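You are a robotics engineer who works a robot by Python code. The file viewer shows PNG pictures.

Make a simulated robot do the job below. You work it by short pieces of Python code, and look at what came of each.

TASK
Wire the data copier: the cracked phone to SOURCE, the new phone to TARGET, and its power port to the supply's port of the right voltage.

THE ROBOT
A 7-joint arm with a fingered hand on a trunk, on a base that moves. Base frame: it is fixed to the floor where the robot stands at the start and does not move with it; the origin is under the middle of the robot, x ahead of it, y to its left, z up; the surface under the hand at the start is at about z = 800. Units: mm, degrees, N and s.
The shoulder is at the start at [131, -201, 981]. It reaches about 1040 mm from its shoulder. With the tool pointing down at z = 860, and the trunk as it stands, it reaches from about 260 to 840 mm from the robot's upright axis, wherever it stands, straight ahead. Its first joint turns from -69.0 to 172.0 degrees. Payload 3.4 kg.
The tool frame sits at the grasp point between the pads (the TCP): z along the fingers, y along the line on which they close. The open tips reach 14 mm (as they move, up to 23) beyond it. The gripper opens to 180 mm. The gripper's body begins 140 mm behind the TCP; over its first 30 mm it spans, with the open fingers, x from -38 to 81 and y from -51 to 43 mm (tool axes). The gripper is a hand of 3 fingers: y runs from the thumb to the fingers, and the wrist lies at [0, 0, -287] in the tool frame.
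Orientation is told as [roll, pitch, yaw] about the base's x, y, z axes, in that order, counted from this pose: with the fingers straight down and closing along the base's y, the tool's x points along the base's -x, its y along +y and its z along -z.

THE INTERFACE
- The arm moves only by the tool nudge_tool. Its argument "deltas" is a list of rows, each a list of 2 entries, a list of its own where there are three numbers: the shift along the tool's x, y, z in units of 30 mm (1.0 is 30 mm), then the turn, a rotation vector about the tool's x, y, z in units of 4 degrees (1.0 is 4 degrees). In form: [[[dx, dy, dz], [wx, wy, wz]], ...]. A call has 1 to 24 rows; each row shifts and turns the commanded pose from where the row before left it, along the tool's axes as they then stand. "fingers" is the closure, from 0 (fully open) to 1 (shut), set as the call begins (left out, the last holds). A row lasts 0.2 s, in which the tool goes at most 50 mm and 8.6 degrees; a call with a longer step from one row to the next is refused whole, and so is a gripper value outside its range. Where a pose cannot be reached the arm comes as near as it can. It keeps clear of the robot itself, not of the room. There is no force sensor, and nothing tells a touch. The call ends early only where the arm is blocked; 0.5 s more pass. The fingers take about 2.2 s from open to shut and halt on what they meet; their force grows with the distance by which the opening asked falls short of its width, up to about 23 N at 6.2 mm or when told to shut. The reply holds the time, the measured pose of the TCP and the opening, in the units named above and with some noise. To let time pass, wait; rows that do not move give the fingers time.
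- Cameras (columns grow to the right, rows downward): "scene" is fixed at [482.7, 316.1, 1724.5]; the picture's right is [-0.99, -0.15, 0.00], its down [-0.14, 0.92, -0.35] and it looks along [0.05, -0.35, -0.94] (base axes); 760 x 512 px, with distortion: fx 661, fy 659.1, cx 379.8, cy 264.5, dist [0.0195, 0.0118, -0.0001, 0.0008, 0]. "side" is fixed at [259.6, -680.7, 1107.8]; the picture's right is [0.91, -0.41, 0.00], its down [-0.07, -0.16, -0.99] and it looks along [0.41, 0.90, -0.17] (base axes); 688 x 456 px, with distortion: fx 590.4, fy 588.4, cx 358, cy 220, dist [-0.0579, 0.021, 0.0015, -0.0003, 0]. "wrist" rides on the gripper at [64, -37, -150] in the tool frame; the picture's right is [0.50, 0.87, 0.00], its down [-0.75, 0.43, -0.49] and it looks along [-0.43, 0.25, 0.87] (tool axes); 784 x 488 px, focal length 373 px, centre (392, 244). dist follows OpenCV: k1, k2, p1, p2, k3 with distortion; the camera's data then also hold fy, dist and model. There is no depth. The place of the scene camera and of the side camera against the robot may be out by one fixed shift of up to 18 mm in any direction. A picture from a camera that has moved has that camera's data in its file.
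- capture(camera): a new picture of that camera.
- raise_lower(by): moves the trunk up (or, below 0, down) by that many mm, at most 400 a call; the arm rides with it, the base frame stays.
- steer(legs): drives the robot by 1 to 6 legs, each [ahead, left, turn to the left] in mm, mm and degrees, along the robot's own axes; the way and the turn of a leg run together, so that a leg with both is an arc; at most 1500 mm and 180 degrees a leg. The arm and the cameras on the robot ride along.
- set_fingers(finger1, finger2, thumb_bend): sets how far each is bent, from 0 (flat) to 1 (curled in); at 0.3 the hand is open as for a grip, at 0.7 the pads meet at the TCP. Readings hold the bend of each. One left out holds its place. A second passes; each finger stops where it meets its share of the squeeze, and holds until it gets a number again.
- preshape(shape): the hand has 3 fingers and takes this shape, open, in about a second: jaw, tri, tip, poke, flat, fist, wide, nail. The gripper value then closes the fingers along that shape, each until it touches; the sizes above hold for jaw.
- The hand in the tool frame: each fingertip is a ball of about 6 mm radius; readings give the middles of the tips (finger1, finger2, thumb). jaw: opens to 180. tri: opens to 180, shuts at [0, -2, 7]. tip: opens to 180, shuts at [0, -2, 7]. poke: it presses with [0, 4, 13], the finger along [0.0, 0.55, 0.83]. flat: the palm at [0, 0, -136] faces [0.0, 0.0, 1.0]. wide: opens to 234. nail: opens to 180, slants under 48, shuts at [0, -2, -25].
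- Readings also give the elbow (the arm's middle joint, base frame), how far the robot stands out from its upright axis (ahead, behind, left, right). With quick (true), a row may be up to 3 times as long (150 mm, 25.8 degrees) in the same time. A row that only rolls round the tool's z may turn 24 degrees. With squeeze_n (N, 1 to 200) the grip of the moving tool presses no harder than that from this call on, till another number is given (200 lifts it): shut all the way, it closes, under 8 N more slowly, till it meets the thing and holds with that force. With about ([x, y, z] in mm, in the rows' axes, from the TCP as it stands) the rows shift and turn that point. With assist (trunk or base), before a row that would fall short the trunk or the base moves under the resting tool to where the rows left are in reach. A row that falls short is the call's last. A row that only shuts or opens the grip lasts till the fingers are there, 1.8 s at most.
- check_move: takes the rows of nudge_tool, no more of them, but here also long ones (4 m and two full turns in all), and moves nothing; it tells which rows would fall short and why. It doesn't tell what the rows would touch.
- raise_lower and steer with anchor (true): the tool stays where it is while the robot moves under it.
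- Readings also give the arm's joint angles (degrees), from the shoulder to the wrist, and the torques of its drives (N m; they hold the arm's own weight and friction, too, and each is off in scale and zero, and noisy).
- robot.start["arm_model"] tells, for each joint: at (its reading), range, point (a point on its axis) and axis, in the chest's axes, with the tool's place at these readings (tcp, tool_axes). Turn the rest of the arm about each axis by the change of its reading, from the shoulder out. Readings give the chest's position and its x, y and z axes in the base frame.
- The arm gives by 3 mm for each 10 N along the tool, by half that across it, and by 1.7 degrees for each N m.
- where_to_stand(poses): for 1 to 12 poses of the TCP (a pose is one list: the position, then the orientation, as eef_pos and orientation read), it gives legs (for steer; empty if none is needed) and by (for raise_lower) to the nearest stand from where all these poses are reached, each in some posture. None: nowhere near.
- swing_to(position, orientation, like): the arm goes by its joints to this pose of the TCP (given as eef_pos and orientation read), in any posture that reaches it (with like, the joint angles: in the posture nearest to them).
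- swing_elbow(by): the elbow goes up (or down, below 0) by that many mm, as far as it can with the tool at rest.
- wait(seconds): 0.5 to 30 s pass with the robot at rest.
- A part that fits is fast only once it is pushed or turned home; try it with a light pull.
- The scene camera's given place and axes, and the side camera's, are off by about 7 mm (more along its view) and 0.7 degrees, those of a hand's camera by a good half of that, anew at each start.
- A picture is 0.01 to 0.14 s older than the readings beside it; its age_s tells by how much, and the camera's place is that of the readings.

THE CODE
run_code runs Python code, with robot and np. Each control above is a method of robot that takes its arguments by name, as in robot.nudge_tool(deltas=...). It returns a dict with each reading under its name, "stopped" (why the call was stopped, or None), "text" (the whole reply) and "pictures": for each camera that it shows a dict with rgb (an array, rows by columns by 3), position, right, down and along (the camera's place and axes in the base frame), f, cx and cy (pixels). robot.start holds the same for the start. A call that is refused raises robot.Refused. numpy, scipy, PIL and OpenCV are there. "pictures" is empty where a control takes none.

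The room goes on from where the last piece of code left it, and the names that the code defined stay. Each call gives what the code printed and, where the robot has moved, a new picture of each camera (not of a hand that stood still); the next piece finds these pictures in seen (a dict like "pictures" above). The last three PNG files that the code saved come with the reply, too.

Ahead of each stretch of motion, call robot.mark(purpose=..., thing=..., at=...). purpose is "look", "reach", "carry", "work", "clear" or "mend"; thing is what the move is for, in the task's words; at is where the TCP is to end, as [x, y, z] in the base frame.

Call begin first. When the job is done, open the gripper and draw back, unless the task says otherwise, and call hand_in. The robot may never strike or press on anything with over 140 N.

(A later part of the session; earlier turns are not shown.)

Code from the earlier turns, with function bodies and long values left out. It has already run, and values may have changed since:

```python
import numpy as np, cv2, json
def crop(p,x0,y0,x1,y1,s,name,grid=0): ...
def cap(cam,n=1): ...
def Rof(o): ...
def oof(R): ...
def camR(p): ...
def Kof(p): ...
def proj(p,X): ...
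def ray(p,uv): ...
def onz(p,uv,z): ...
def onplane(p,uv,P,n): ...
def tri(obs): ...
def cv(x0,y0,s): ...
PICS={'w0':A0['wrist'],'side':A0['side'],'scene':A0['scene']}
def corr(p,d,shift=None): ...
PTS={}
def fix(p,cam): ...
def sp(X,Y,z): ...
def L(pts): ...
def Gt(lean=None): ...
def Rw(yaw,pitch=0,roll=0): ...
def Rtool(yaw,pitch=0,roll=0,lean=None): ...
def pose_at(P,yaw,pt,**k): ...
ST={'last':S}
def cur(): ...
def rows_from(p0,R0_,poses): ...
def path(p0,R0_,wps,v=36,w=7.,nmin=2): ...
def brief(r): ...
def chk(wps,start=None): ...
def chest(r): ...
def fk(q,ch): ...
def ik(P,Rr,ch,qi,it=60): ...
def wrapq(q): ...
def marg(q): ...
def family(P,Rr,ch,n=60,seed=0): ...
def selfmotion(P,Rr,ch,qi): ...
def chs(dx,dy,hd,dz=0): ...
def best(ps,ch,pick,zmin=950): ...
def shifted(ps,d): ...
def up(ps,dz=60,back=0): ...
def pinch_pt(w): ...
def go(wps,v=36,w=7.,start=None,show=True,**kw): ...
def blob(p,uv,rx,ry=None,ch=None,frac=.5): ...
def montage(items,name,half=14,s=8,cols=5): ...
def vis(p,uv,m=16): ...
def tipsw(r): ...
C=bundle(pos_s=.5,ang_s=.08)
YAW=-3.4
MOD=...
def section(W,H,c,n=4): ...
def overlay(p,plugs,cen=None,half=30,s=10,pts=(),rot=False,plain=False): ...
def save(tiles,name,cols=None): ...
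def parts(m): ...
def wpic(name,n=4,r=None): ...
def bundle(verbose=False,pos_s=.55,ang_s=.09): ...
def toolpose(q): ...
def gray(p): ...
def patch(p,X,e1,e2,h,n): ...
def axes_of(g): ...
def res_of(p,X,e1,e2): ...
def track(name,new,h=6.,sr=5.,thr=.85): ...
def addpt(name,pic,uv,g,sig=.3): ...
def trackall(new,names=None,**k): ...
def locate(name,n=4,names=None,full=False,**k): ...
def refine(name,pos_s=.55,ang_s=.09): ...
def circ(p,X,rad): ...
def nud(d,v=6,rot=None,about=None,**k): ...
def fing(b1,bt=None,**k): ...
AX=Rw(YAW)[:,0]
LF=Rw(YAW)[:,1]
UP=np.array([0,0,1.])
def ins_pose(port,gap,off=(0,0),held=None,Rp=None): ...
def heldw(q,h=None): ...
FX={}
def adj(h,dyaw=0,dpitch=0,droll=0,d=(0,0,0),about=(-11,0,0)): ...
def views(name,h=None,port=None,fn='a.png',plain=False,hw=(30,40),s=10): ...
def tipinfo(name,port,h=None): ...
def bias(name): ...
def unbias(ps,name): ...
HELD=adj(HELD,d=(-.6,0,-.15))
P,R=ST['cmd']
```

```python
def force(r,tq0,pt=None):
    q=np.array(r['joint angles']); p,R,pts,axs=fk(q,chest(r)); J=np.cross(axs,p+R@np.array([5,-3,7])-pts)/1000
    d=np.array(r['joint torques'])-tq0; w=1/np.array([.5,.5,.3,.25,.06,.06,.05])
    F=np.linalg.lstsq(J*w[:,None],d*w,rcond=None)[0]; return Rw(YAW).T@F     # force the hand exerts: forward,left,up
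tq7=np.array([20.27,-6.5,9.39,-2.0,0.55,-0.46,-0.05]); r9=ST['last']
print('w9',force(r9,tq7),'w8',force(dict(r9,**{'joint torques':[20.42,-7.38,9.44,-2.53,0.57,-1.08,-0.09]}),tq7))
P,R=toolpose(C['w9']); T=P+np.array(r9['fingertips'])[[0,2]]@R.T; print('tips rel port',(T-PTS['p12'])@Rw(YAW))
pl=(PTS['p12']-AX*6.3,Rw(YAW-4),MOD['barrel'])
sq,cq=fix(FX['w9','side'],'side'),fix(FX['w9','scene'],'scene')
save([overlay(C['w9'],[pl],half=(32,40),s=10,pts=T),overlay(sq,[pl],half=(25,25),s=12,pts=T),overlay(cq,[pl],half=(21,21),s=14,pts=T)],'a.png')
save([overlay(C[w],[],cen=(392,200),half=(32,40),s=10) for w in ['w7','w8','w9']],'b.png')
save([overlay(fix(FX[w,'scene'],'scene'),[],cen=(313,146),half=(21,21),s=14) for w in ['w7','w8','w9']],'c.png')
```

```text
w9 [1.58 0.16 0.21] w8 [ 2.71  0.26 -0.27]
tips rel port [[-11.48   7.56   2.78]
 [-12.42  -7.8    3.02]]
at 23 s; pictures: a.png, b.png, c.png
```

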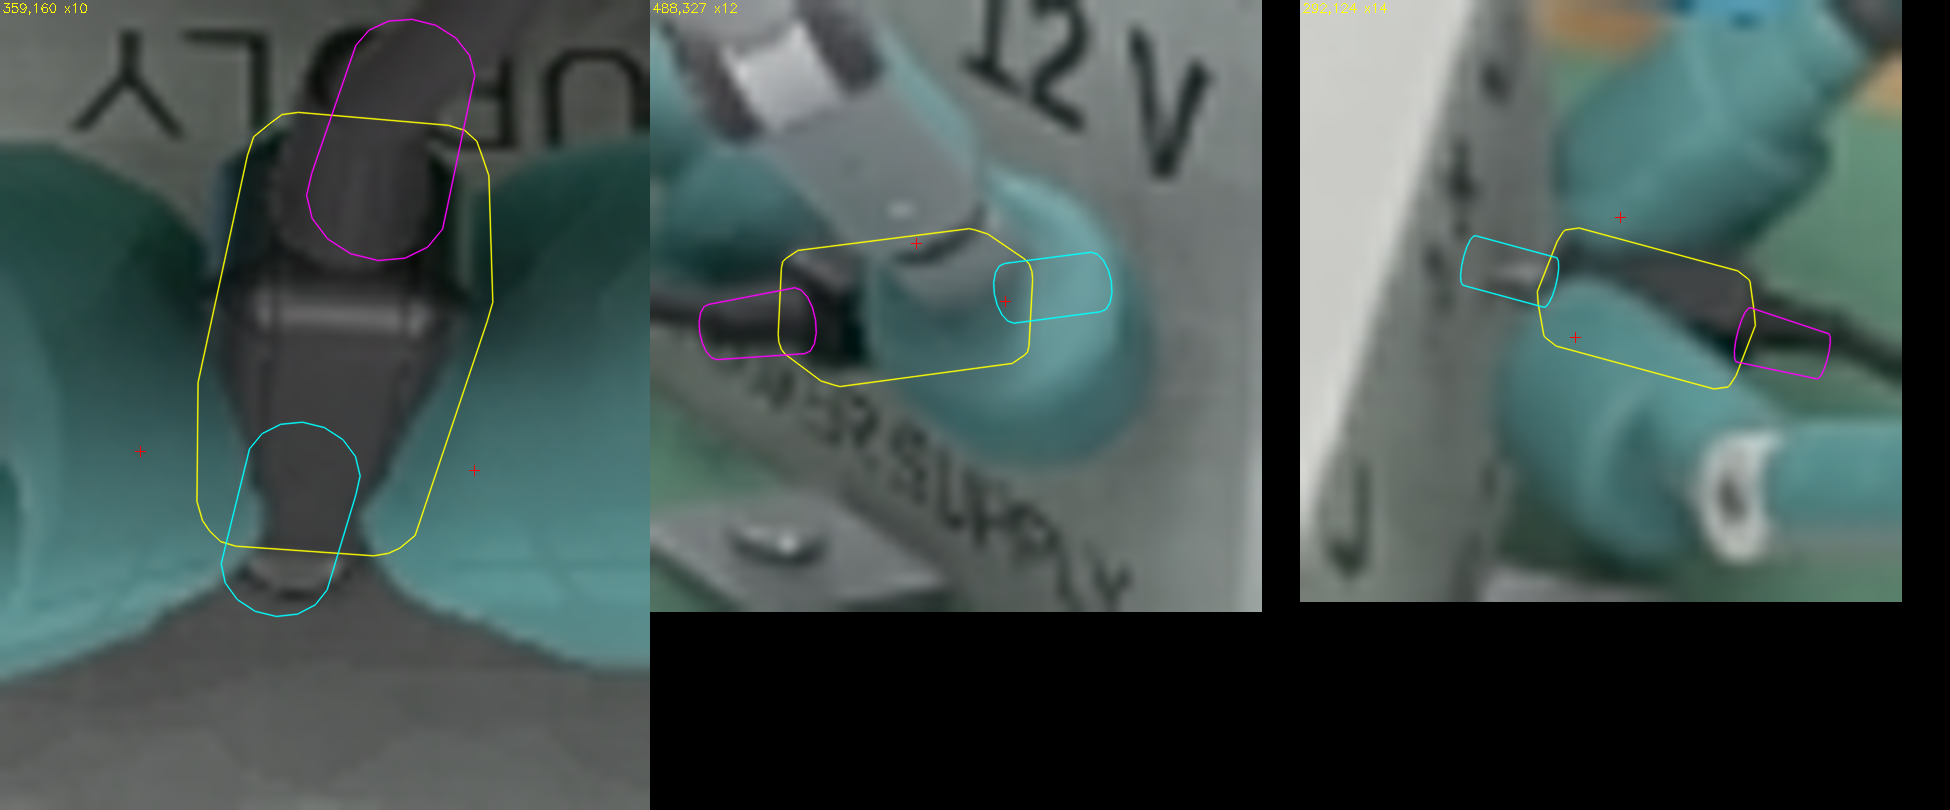

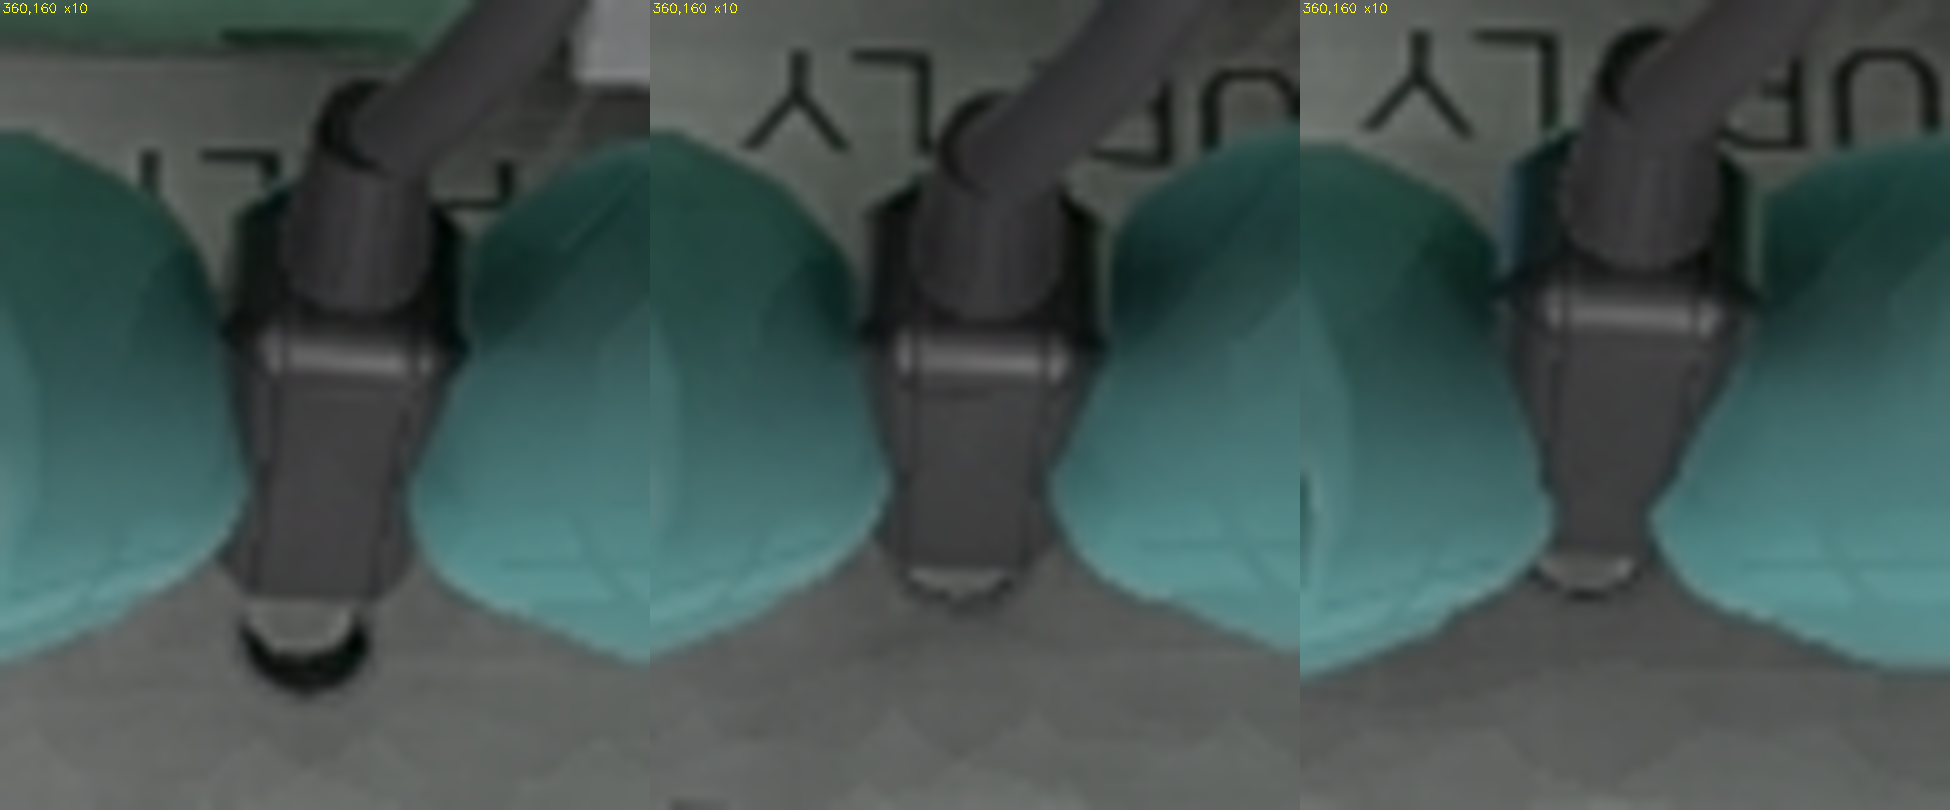

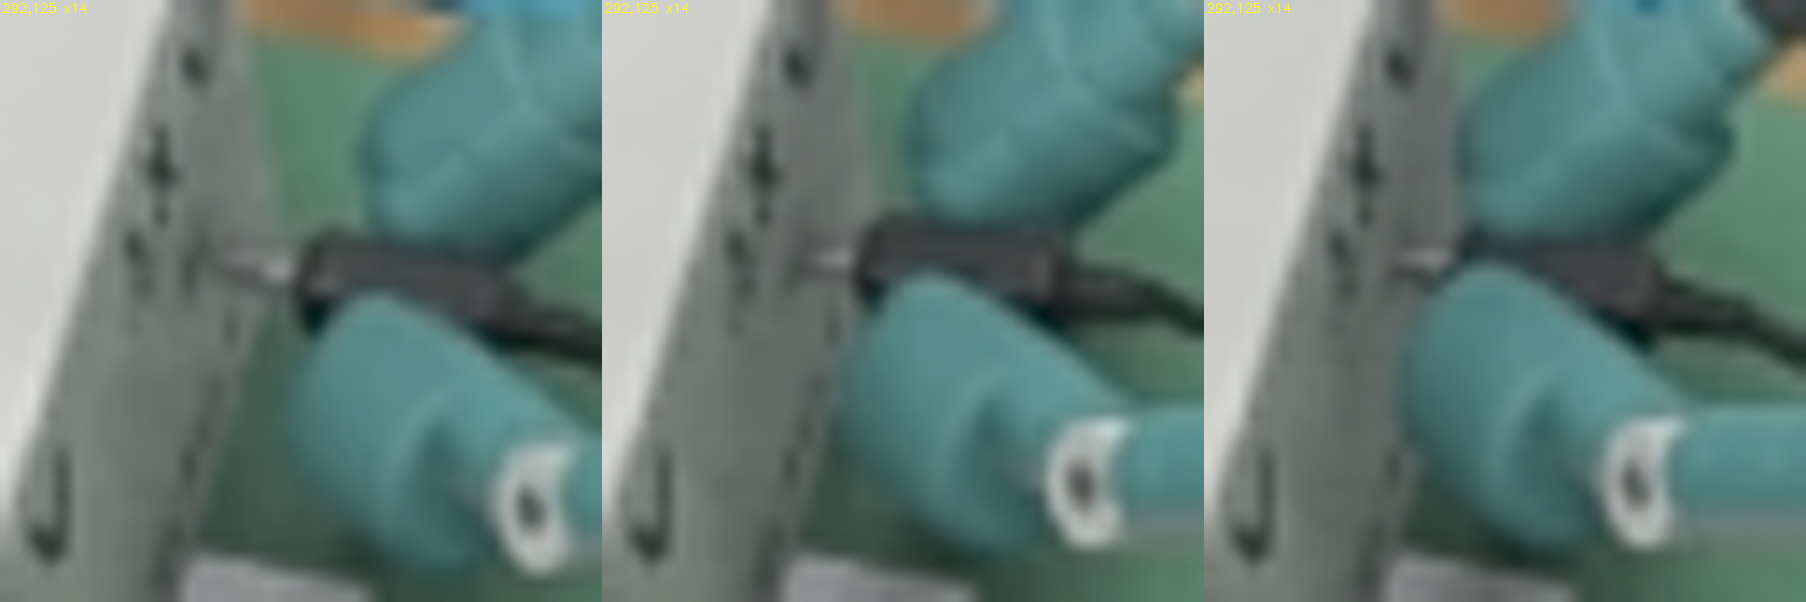

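```python
robot.mark(purpose='mend',thing='regrip the power plug lower and firmer',at=(ST['cmd'][0]-AX*7.5-UP*3).round().tolist())
fing(.664)
P,R=ST['cmd']
r=go([(P-AX*7.5-UP*3+LF*.2,R)],v=5)
locate('w10')
def tipsrel(name,port):
    P,R=toolpose(C[name]); T=P+PICS[name]['tips'][[0,2]]@R.T; print('tips rel port',((T-PTS[port])@Rw(YAW)).round(1).tolist()); return T
def wviews(name,pl,pts=(),fn='a.png',plain=False):
    for c in ['side','scene']:
        if (name,c) not in FX: FX[name,c]=cap(c,8)
    sq,cq=fix(FX[name,'side'],'side'),fix(FX[name,'scene'],'scene')
    save([overlay(C[name],[pl],half=(32,40),s=10,pts=pts,plain=plain),overlay(sq,[pl],half=(25,25),s=12,pts=pts,plain=plain),overlay(cq,[pl],half=(21,21),s=14,pts=pts,plain=plain)],fn)
T=tipsrel('w10','p12'); pl=(PTS['p12']-AX*6.5,Rw(YAW),MOD['barrel']); wviews('w10',pl,T)
```

```text
bend [0.66, 0.22, 0.65] tips [[13.1, 7.8, 6.3], [-0.4, -16.1, 6.8]] centres 27.45 tq [21.47, -5.46, 8.96, -1.58, 0.66, -0.39, -0.03] None
rows 3 err [ 0.86 -1.91 -2.25] [ 0.04  0.37 -0.19]
{'stopped': None, 'clock': 25.1, 'eef_pos': [663.9, -189.5, 848.1], 'orientation': [19.6, -29.5, -34.1], 'bend': [0.66, 0.22, 0.65], 'fingertips': [[13.1, 7.8, 6.3], [-93.9, 54.1, 2.6], [-0.4, -16.1, 6.8]], 'joint angles': [131.7, 60.1, -104.1, 62.7, -83.0, 61.6, 120.5], 'joint torques': [21.02, -5.5, 9.23, -1.64, 0.73, -0.33, -0.06], 'elbow': [141.3, -233.9, 1042.1]}
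w10 [('p5', 0.98, [-1.4, 0.2]), ('sV', 0.99, [-1.2, 0.0]), ('s12', 0.99, [-1.4, 0.1]), ('s5', 0.99, [-1.5, 0.1]), ('s5V', 0.99, [-1.5, 0.1])]
cost 3.0 n 5
w10 tool [ 661.92 -187.71  847.7 ] minus cmd [-1.12 -0.12 -2.65] [ 0.11  0.38 -0.06]
tips rel port [[-22.3, 14.4, -2.3], [-20.0, -12.9, -3.1]]
at 25 s; pictures: scene, wrist, side, a.png
```

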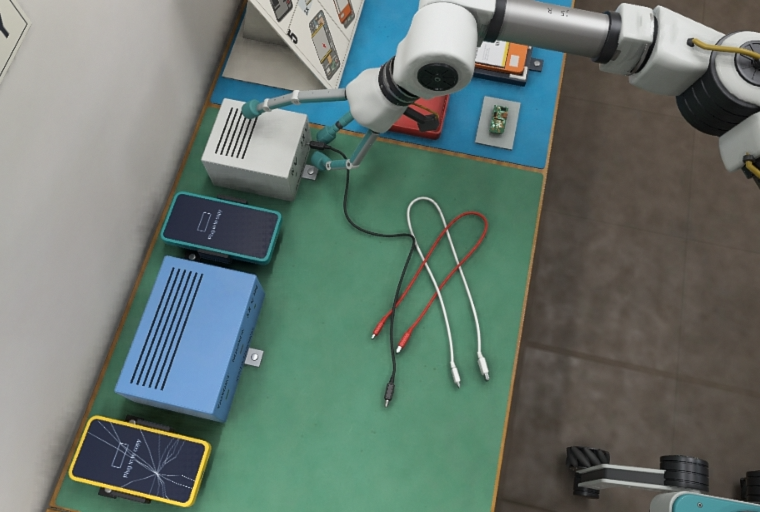

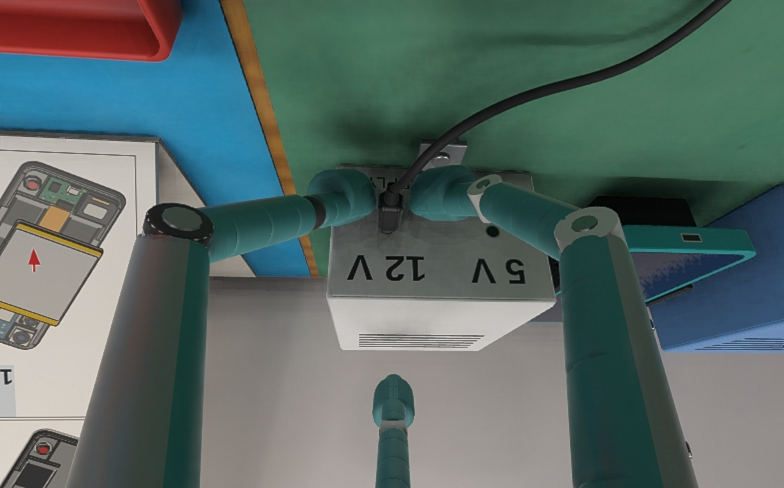

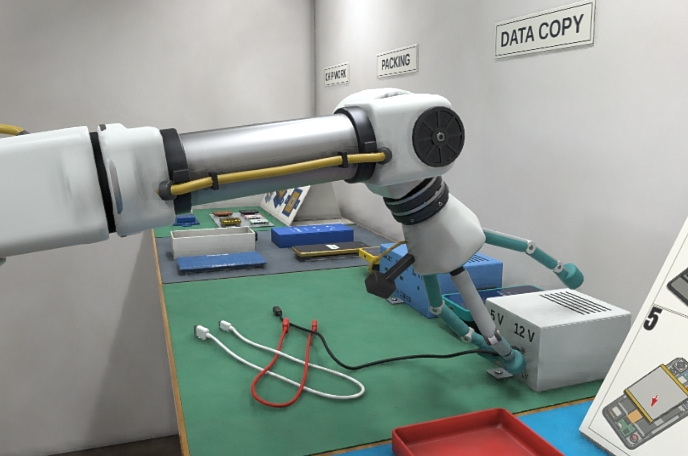

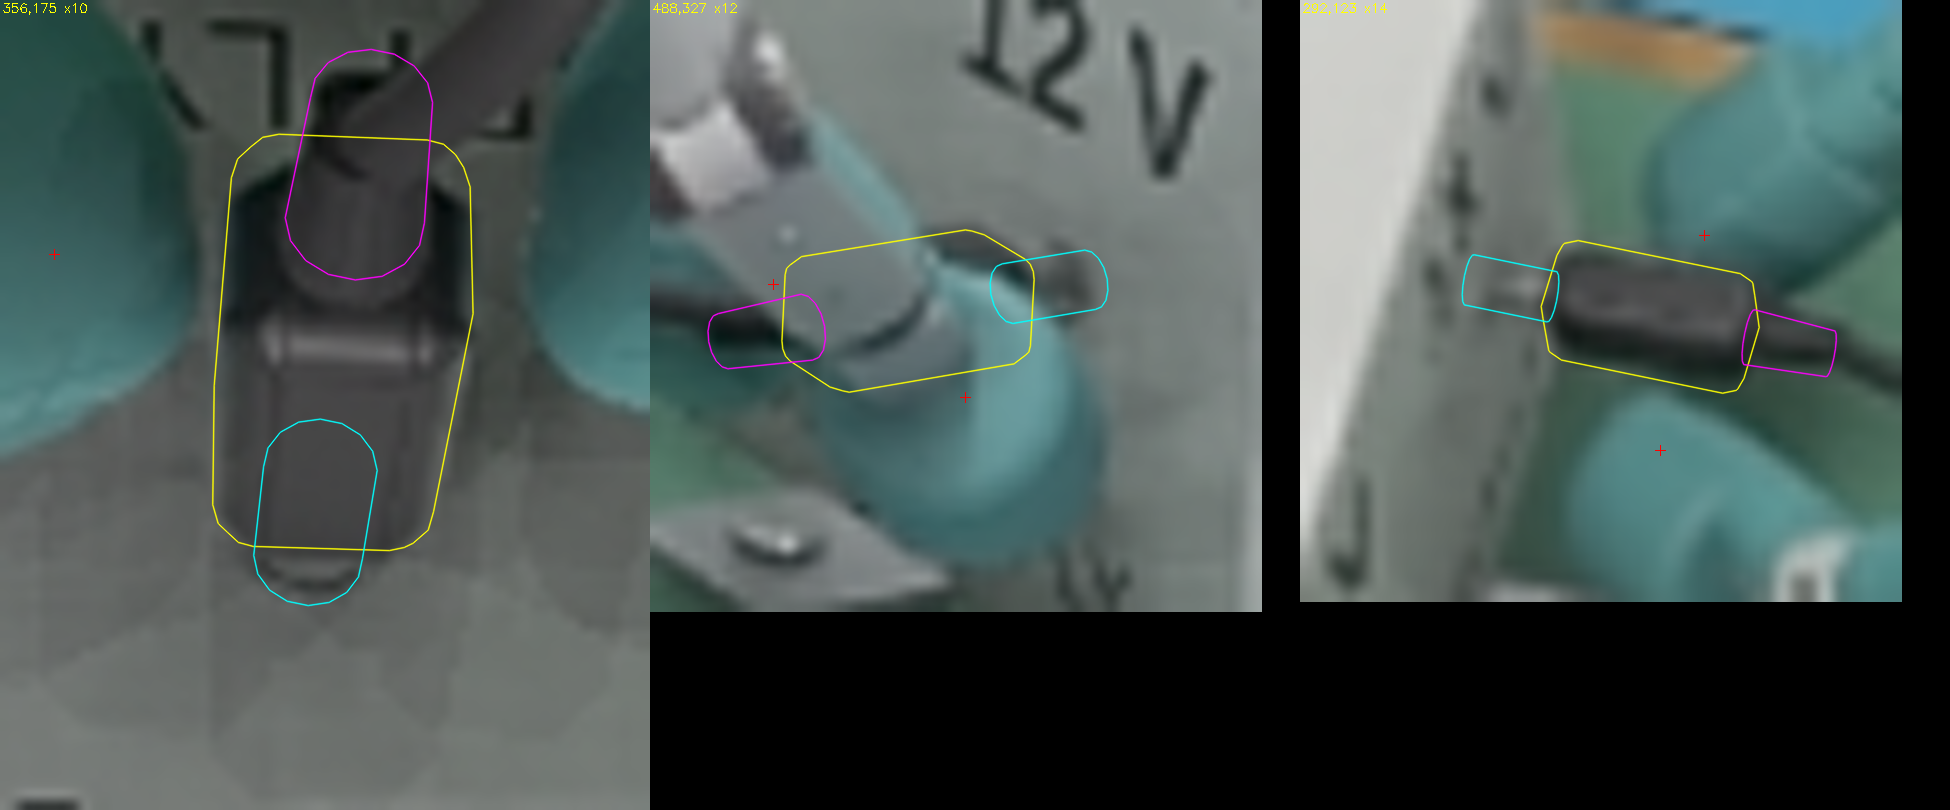

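```python
tq0=np.array(ST['last']['joint torques'])
r=fing(.72); print(r['text'])
locate('w11'); T=tipsrel('w11','p12'); wviews('w11',pl,T); print(force(r,tq0))
```

```text
bend [0.68, 0.22, 0.7] tips [[8.1, 9.1, 6.8], [-0.3, -8.1, 7.9]] centres 19.17 tq [21.43, -8.07, 10.04, -1.64, 1.0, -1.31, -0.09] None
clock: 26.2
eef_pos: [661.5, -190.7, 848.1]
orientation: [19.6, -29.3, -34.0]
grip_width: 2.9
shape: fingers
bend: [0.68, 0.22, 0.7]
fingertips: [[8.1, 9.1, 6.8], [-93.9, 54.1, 2.6], [-0.3, -8.1, 7.9]]
joint angles: [131.8, 60.2, -104.1, 62.7, -83.0, 61.8, 120.5]
joint torques: [21.43, -8.07, 10.04, -1.64, 1.0, -1.31, -0.09]
elbow: [140.8, -233.8, 1042.6]
trunk travel left (down, up): [-94.0, 448.0]
robot x, y, heading: [-202.0, 285.7, -0.1]
stands out: [961.0, 274.0, 259.0, 611.0]
chest position: [-81.7, 279.5, 985.1]
chest axes: [[0.9231, 0.0022, -0.3846], [0.0002, 1.0, 0.0062], [0.3846, -0.0057, 0.9231]]
w11 [('sV', 0.99, [-1.4, 1.2]), ('s12', 0.98, [-1.7, 1.3]), ('s5', 0.99, [-1.9, 1.2]), ('s5V', 1.0, [-1.8, 1.1])]
cost 4.6 n 4
w11 tool [ 660.17 -188.95  847.  ] minus cmd [-2.87 -1.36 -3.34] [ 0.17  0.59 -0.04]
tips rel port [[-19.5, 12.1, -0.6], [-18.4, -7.0, -2.4]]
[ 4.06  1.52 -0.15]
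at 26 s; pictures: scene, wrist, side, a.png
```

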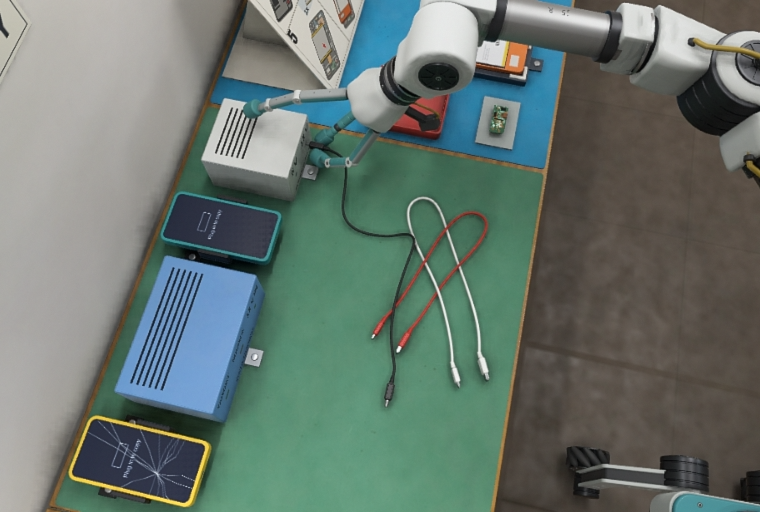

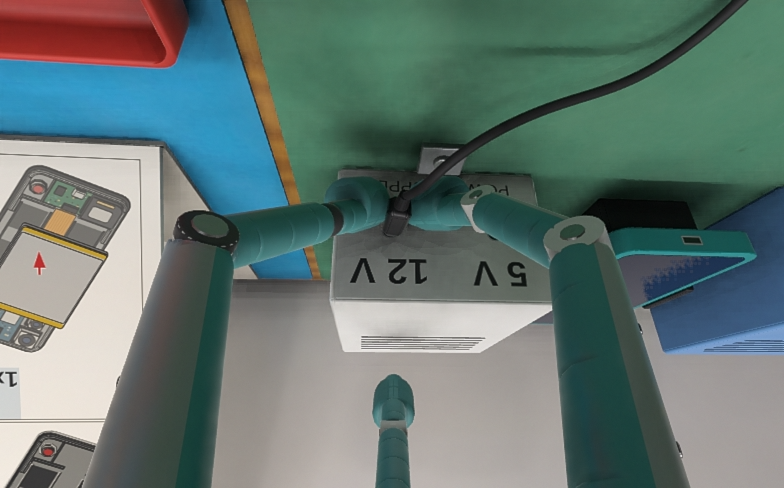

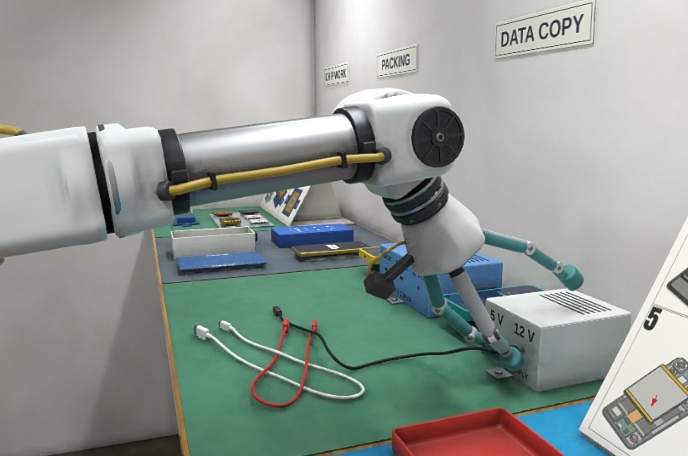

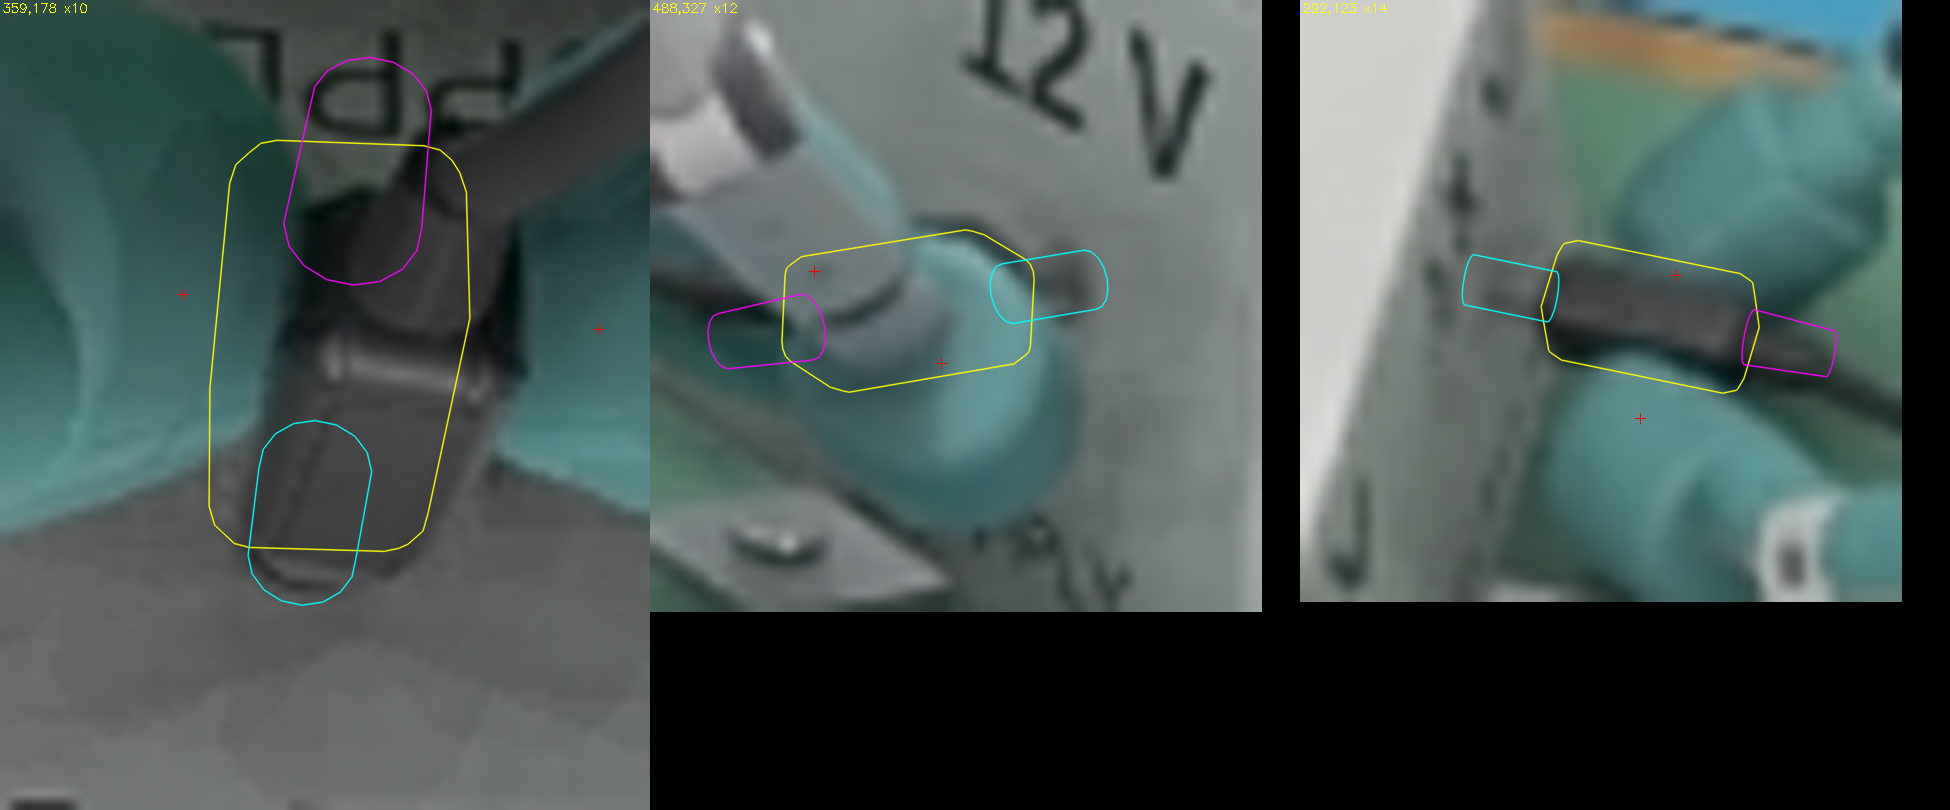

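```python
robot.mark(purpose='work',thing="push the power plug home in the supply's 12 V port",at=(ST['cmd'][0]+AX*8-LF*2.3).round().tolist())
P,R=ST['cmd']
r=go([(P-LF*2.3-UP*.7+AX*.5,R),(P-LF*2.6-UP*1.2+AX*5.5,R)],v=3)
locate('w12'); T=tipsrel('w12','p12'); wviews('w12',(PTS['p12']-AX*2,Rw(YAW),MOD['barrel']),T); print(force(r,tq0))
```

```text
rows 5 err [-3.27 -5.09 -2.25] [ 0.2   0.61 -0.19]
{'stopped': None, 'clock': 27.5, 'eef_pos': [665.1, -195.6, 846.9], 'orientation': [19.6, -29.2, -34.1], 'bend': [0.67, 0.22, 0.69], 'fingertips': [[11.7, 5.7, 8.1], [-93.9, 54.1, 2.6], [0.2, -7.6, 7.3]], 'joint angles': [131.3, 59.5, -103.9, 60.9, -82.4, 62.0, 119.4], 'joint torques': [22.6, -9.83, 11.12, -1.47, 1.29, -2.29, -0.11], 'elbow': [142.1, -232.1, 1042.4]}
w12 [('sV', 0.99, [-1.4, 0.2]), ('s12', 0.98, [-1.7, 0.2]), ('s5', 0.99, [-1.7, 0.2]), ('s5V', 0.99, [-1.7, 0.2])]
cost 2.9 n 4
w12 tool [ 663.62 -194.18  846.41] minus cmd [-4.75 -3.66 -2.74] [ 0.21  0.66 -0.1 ]
tips rel port [[-18.9, 5.7, -5.0], [-15.2, -11.4, -2.6]]
[7.47 2.69 0.68]
at 28 s; pictures: scene, wrist, side, a.png
```

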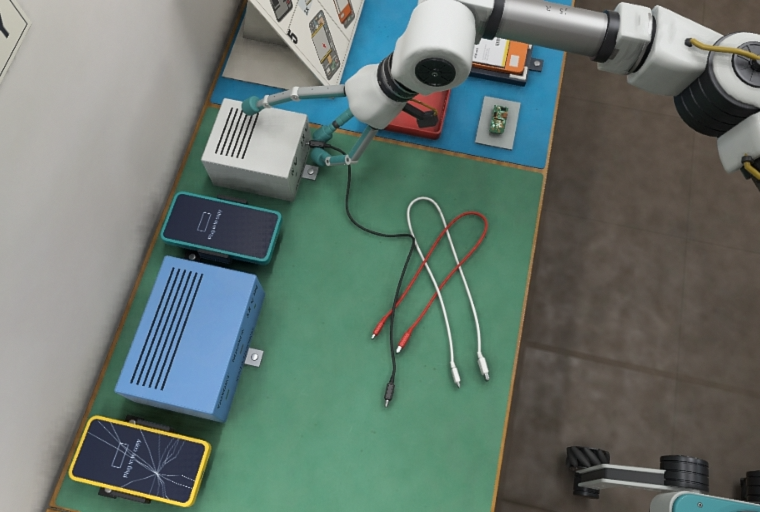

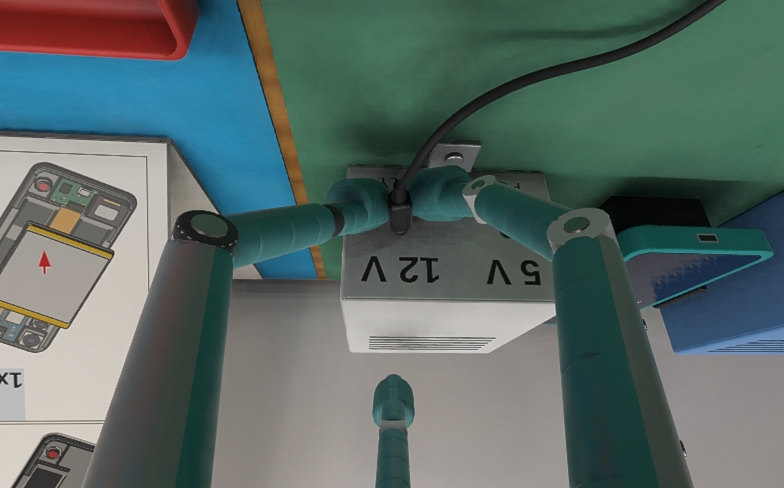

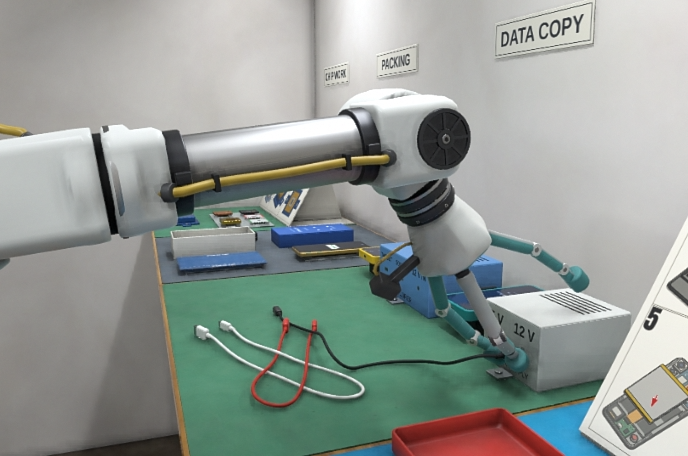

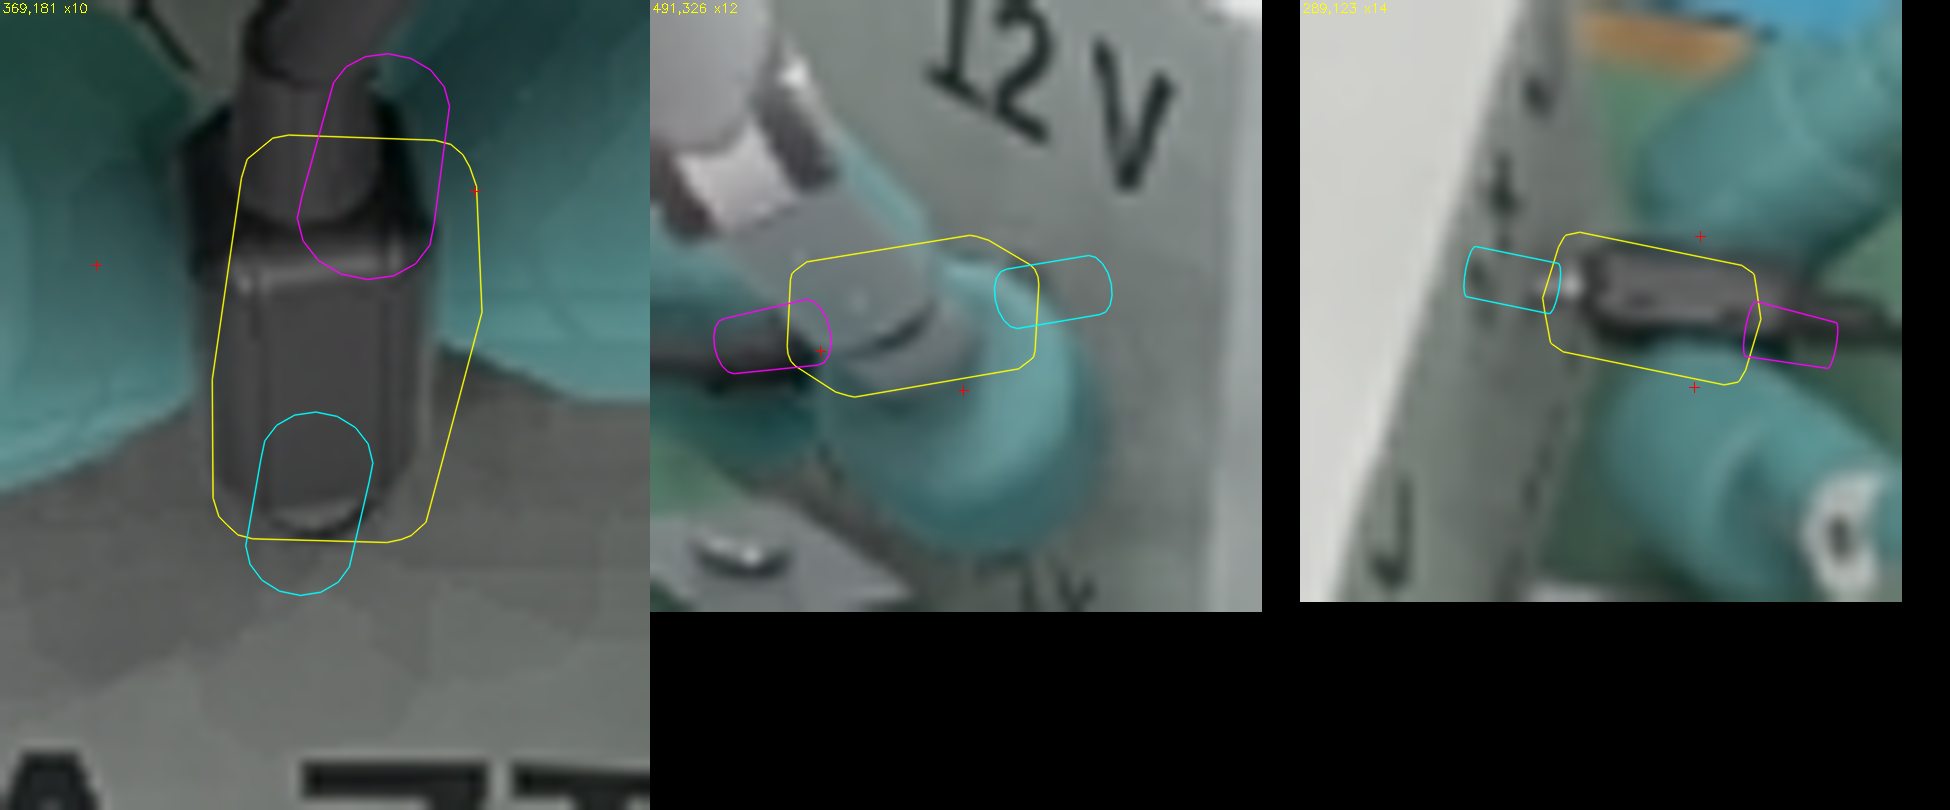

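```python
P,R=ST['cmd']
r=go([(P+LF*2.8+UP*1.4+AX*1.5,R)],v=1.2)
locate('w13'); T=tipsrel('w13','p12'); wviews('w13',(PTS['p12']-AX*4,Rw(YAW),MOD['barrel']),T); print(force(r,tq0))
```

```text
rows 5 err [-5.04 -6.09 -2.25] [ 0.13  0.66 -0.14]
{'stopped': None, 'clock': 28.8, 'eef_pos': [665.0, -193.9, 848.3], 'orientation': [19.5, -29.2, -34.0], 'bend': [0.67, 0.22, 0.69], 'fingertips': [[12.8, 5.2, 7.4], [-93.9, 54.1, 2.6], [0.8, -7.6, 7.3]], 'joint angles': [131.4, 59.1, -103.9, 60.7, -82.6, 62.2, 119.6], 'joint torques': [22.91, -10.95, 11.28, 0.19, 1.65, -2.69, -0.01], 'elbow': [145.5, -228.2, 1043.6]}
w13 [('sV', 1.0, [-0.8, 0.4]), ('s12', 0.99, [-1.0, 0.4]), ('s5', 1.0, [-0.8, 0.4]), ('s5V', 0.99, [-0.9, 0.3])]
cost 1.7 n 4
w13 tool [ 665.07 -192.91  848.43] minus cmd [-4.97 -5.1  -2.12] [ 0.11  0.71 -0.16]
tips rel port [[-18.9, 7.0, -3.1], [-14.3, -9.8, -0.9]]
[ 9.48  4.78 -0.23]
at 29 s; pictures: scene, wrist, side, a.png
```

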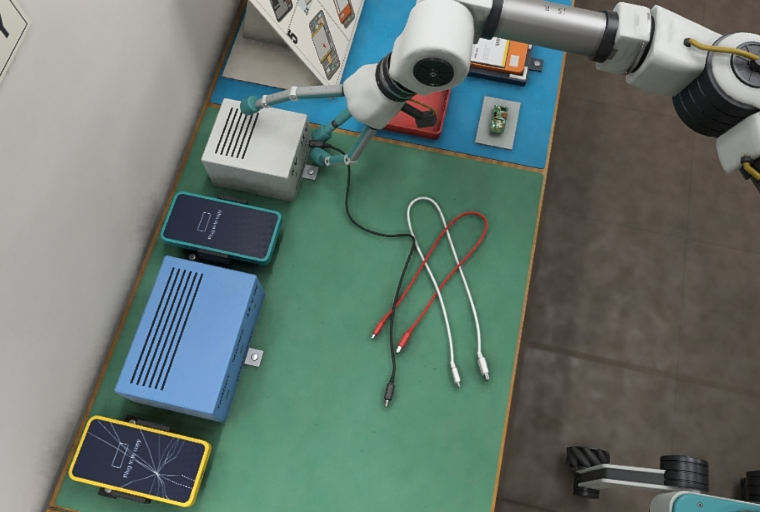

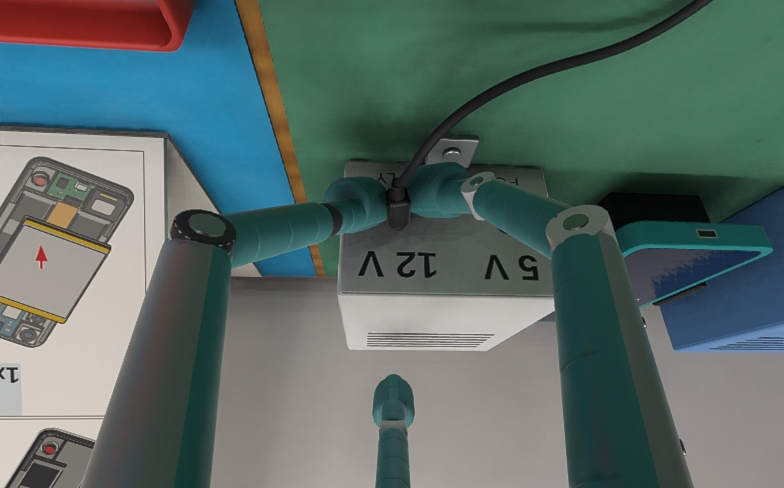

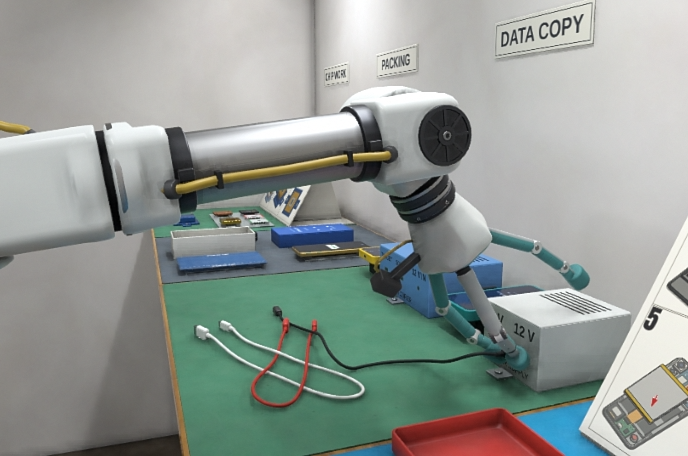

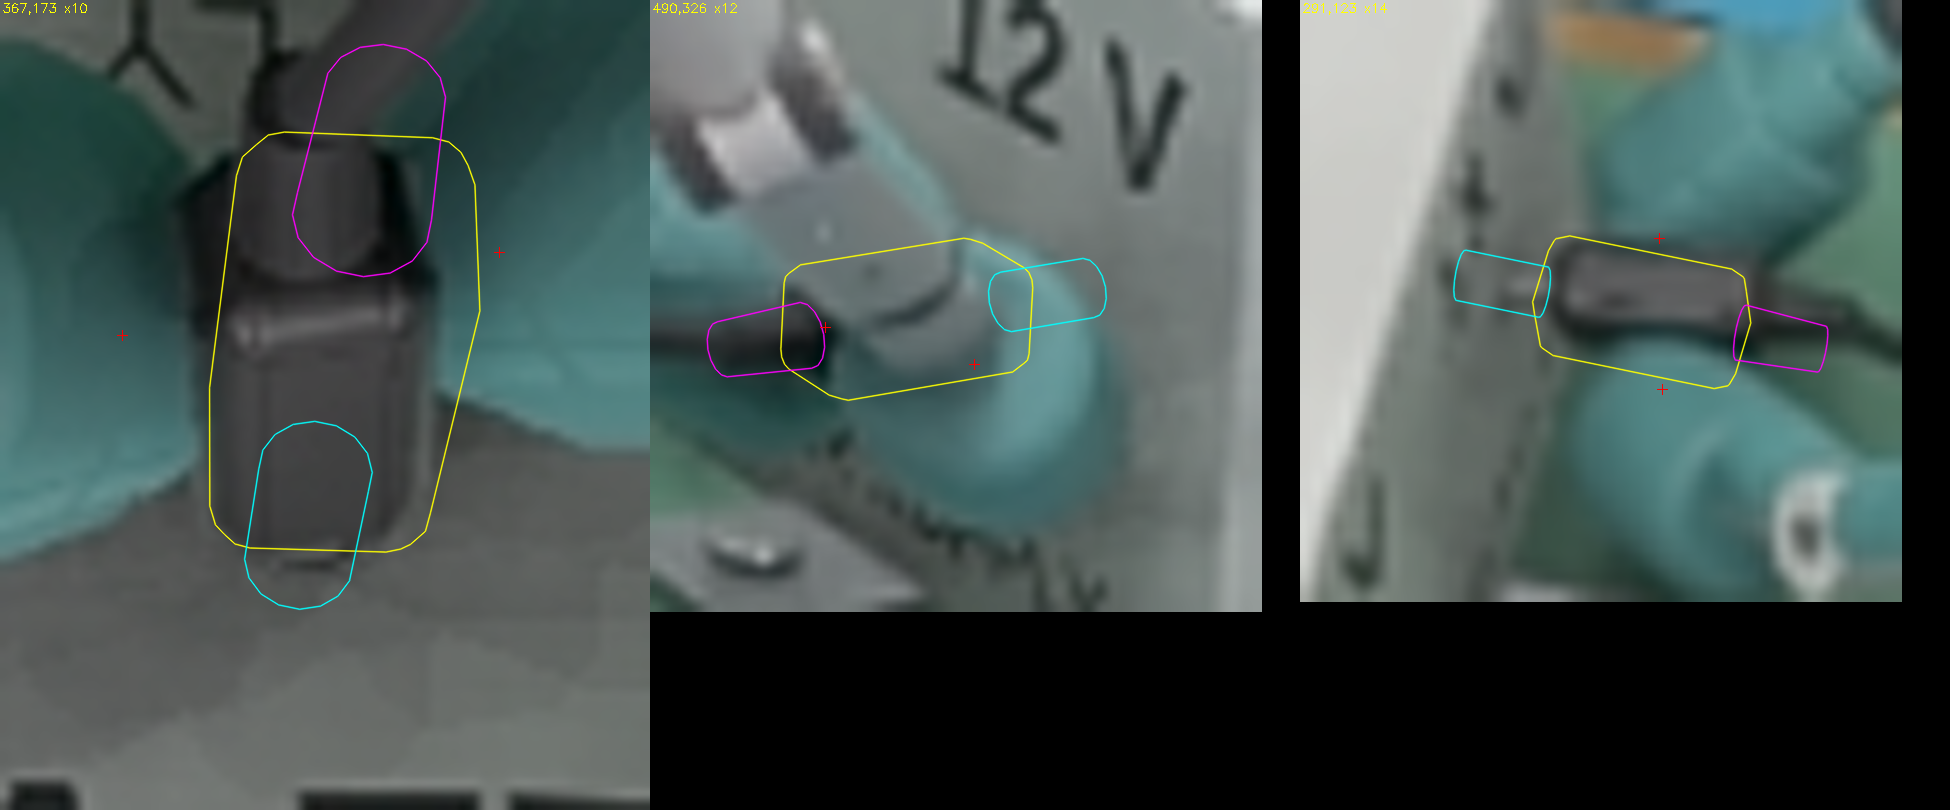

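```python
P,R=ST['cmd']
r=go([(P+LF*1.8+AX*.5+UP*.3,R),(P+LF*2.0+UP*.3+AX*3.5,R)],v=1.5)
locate('w14'); T=tipsrel('w14','p12'); wviews('w14',(PTS['p12']-AX*2,Rw(YAW),MOD['barrel']),T); print(force(r,tq0))
```

```text
rows 6 err [-5.75 -6.68 -2.05] [ 0.06  0.71 -0.19]
{'stopped': None, 'clock': 30.4, 'eef_pos': [667.9, -192.7, 848.8], 'orientation': [19.4, -29.2, -34.0], 'bend': [0.67, 0.22, 0.69], 'fingertips': [[14.0, 3.3, 7.8], [-93.9, 54.1, 2.6], [-0.3, -8.9, 8.2]], 'joint angles': [131.3, 58.5, -103.8, 60.2, -82.7, 62.2, 119.8], 'joint torques': [22.3, -12.61, 11.88, -0.13, 2.07, -3.07, -0.15], 'elbow': [147.2, -228.4, 1043.5]}
w14 [('sV', 0.99, [-1.1, 0.6]), ('s12', 0.99, [-1.3, 0.6]), ('s5', 1.0, [-1.0, 0.6]), ('s5V', 0.99, [-1.1, 0.5])]
cost 2.8 n 4
w14 tool [ 667.34 -191.    848.24] minus cmd [-6.31 -4.98 -2.61] [ 0.02  0.75 -0.25]
tips rel port [[-18.1, 7.9, -4.7], [-11.3, -9.3, -1.6]]
[10.91  6.22 -0.15]
at 30 s; pictures: scene, wrist, side, a.png
```

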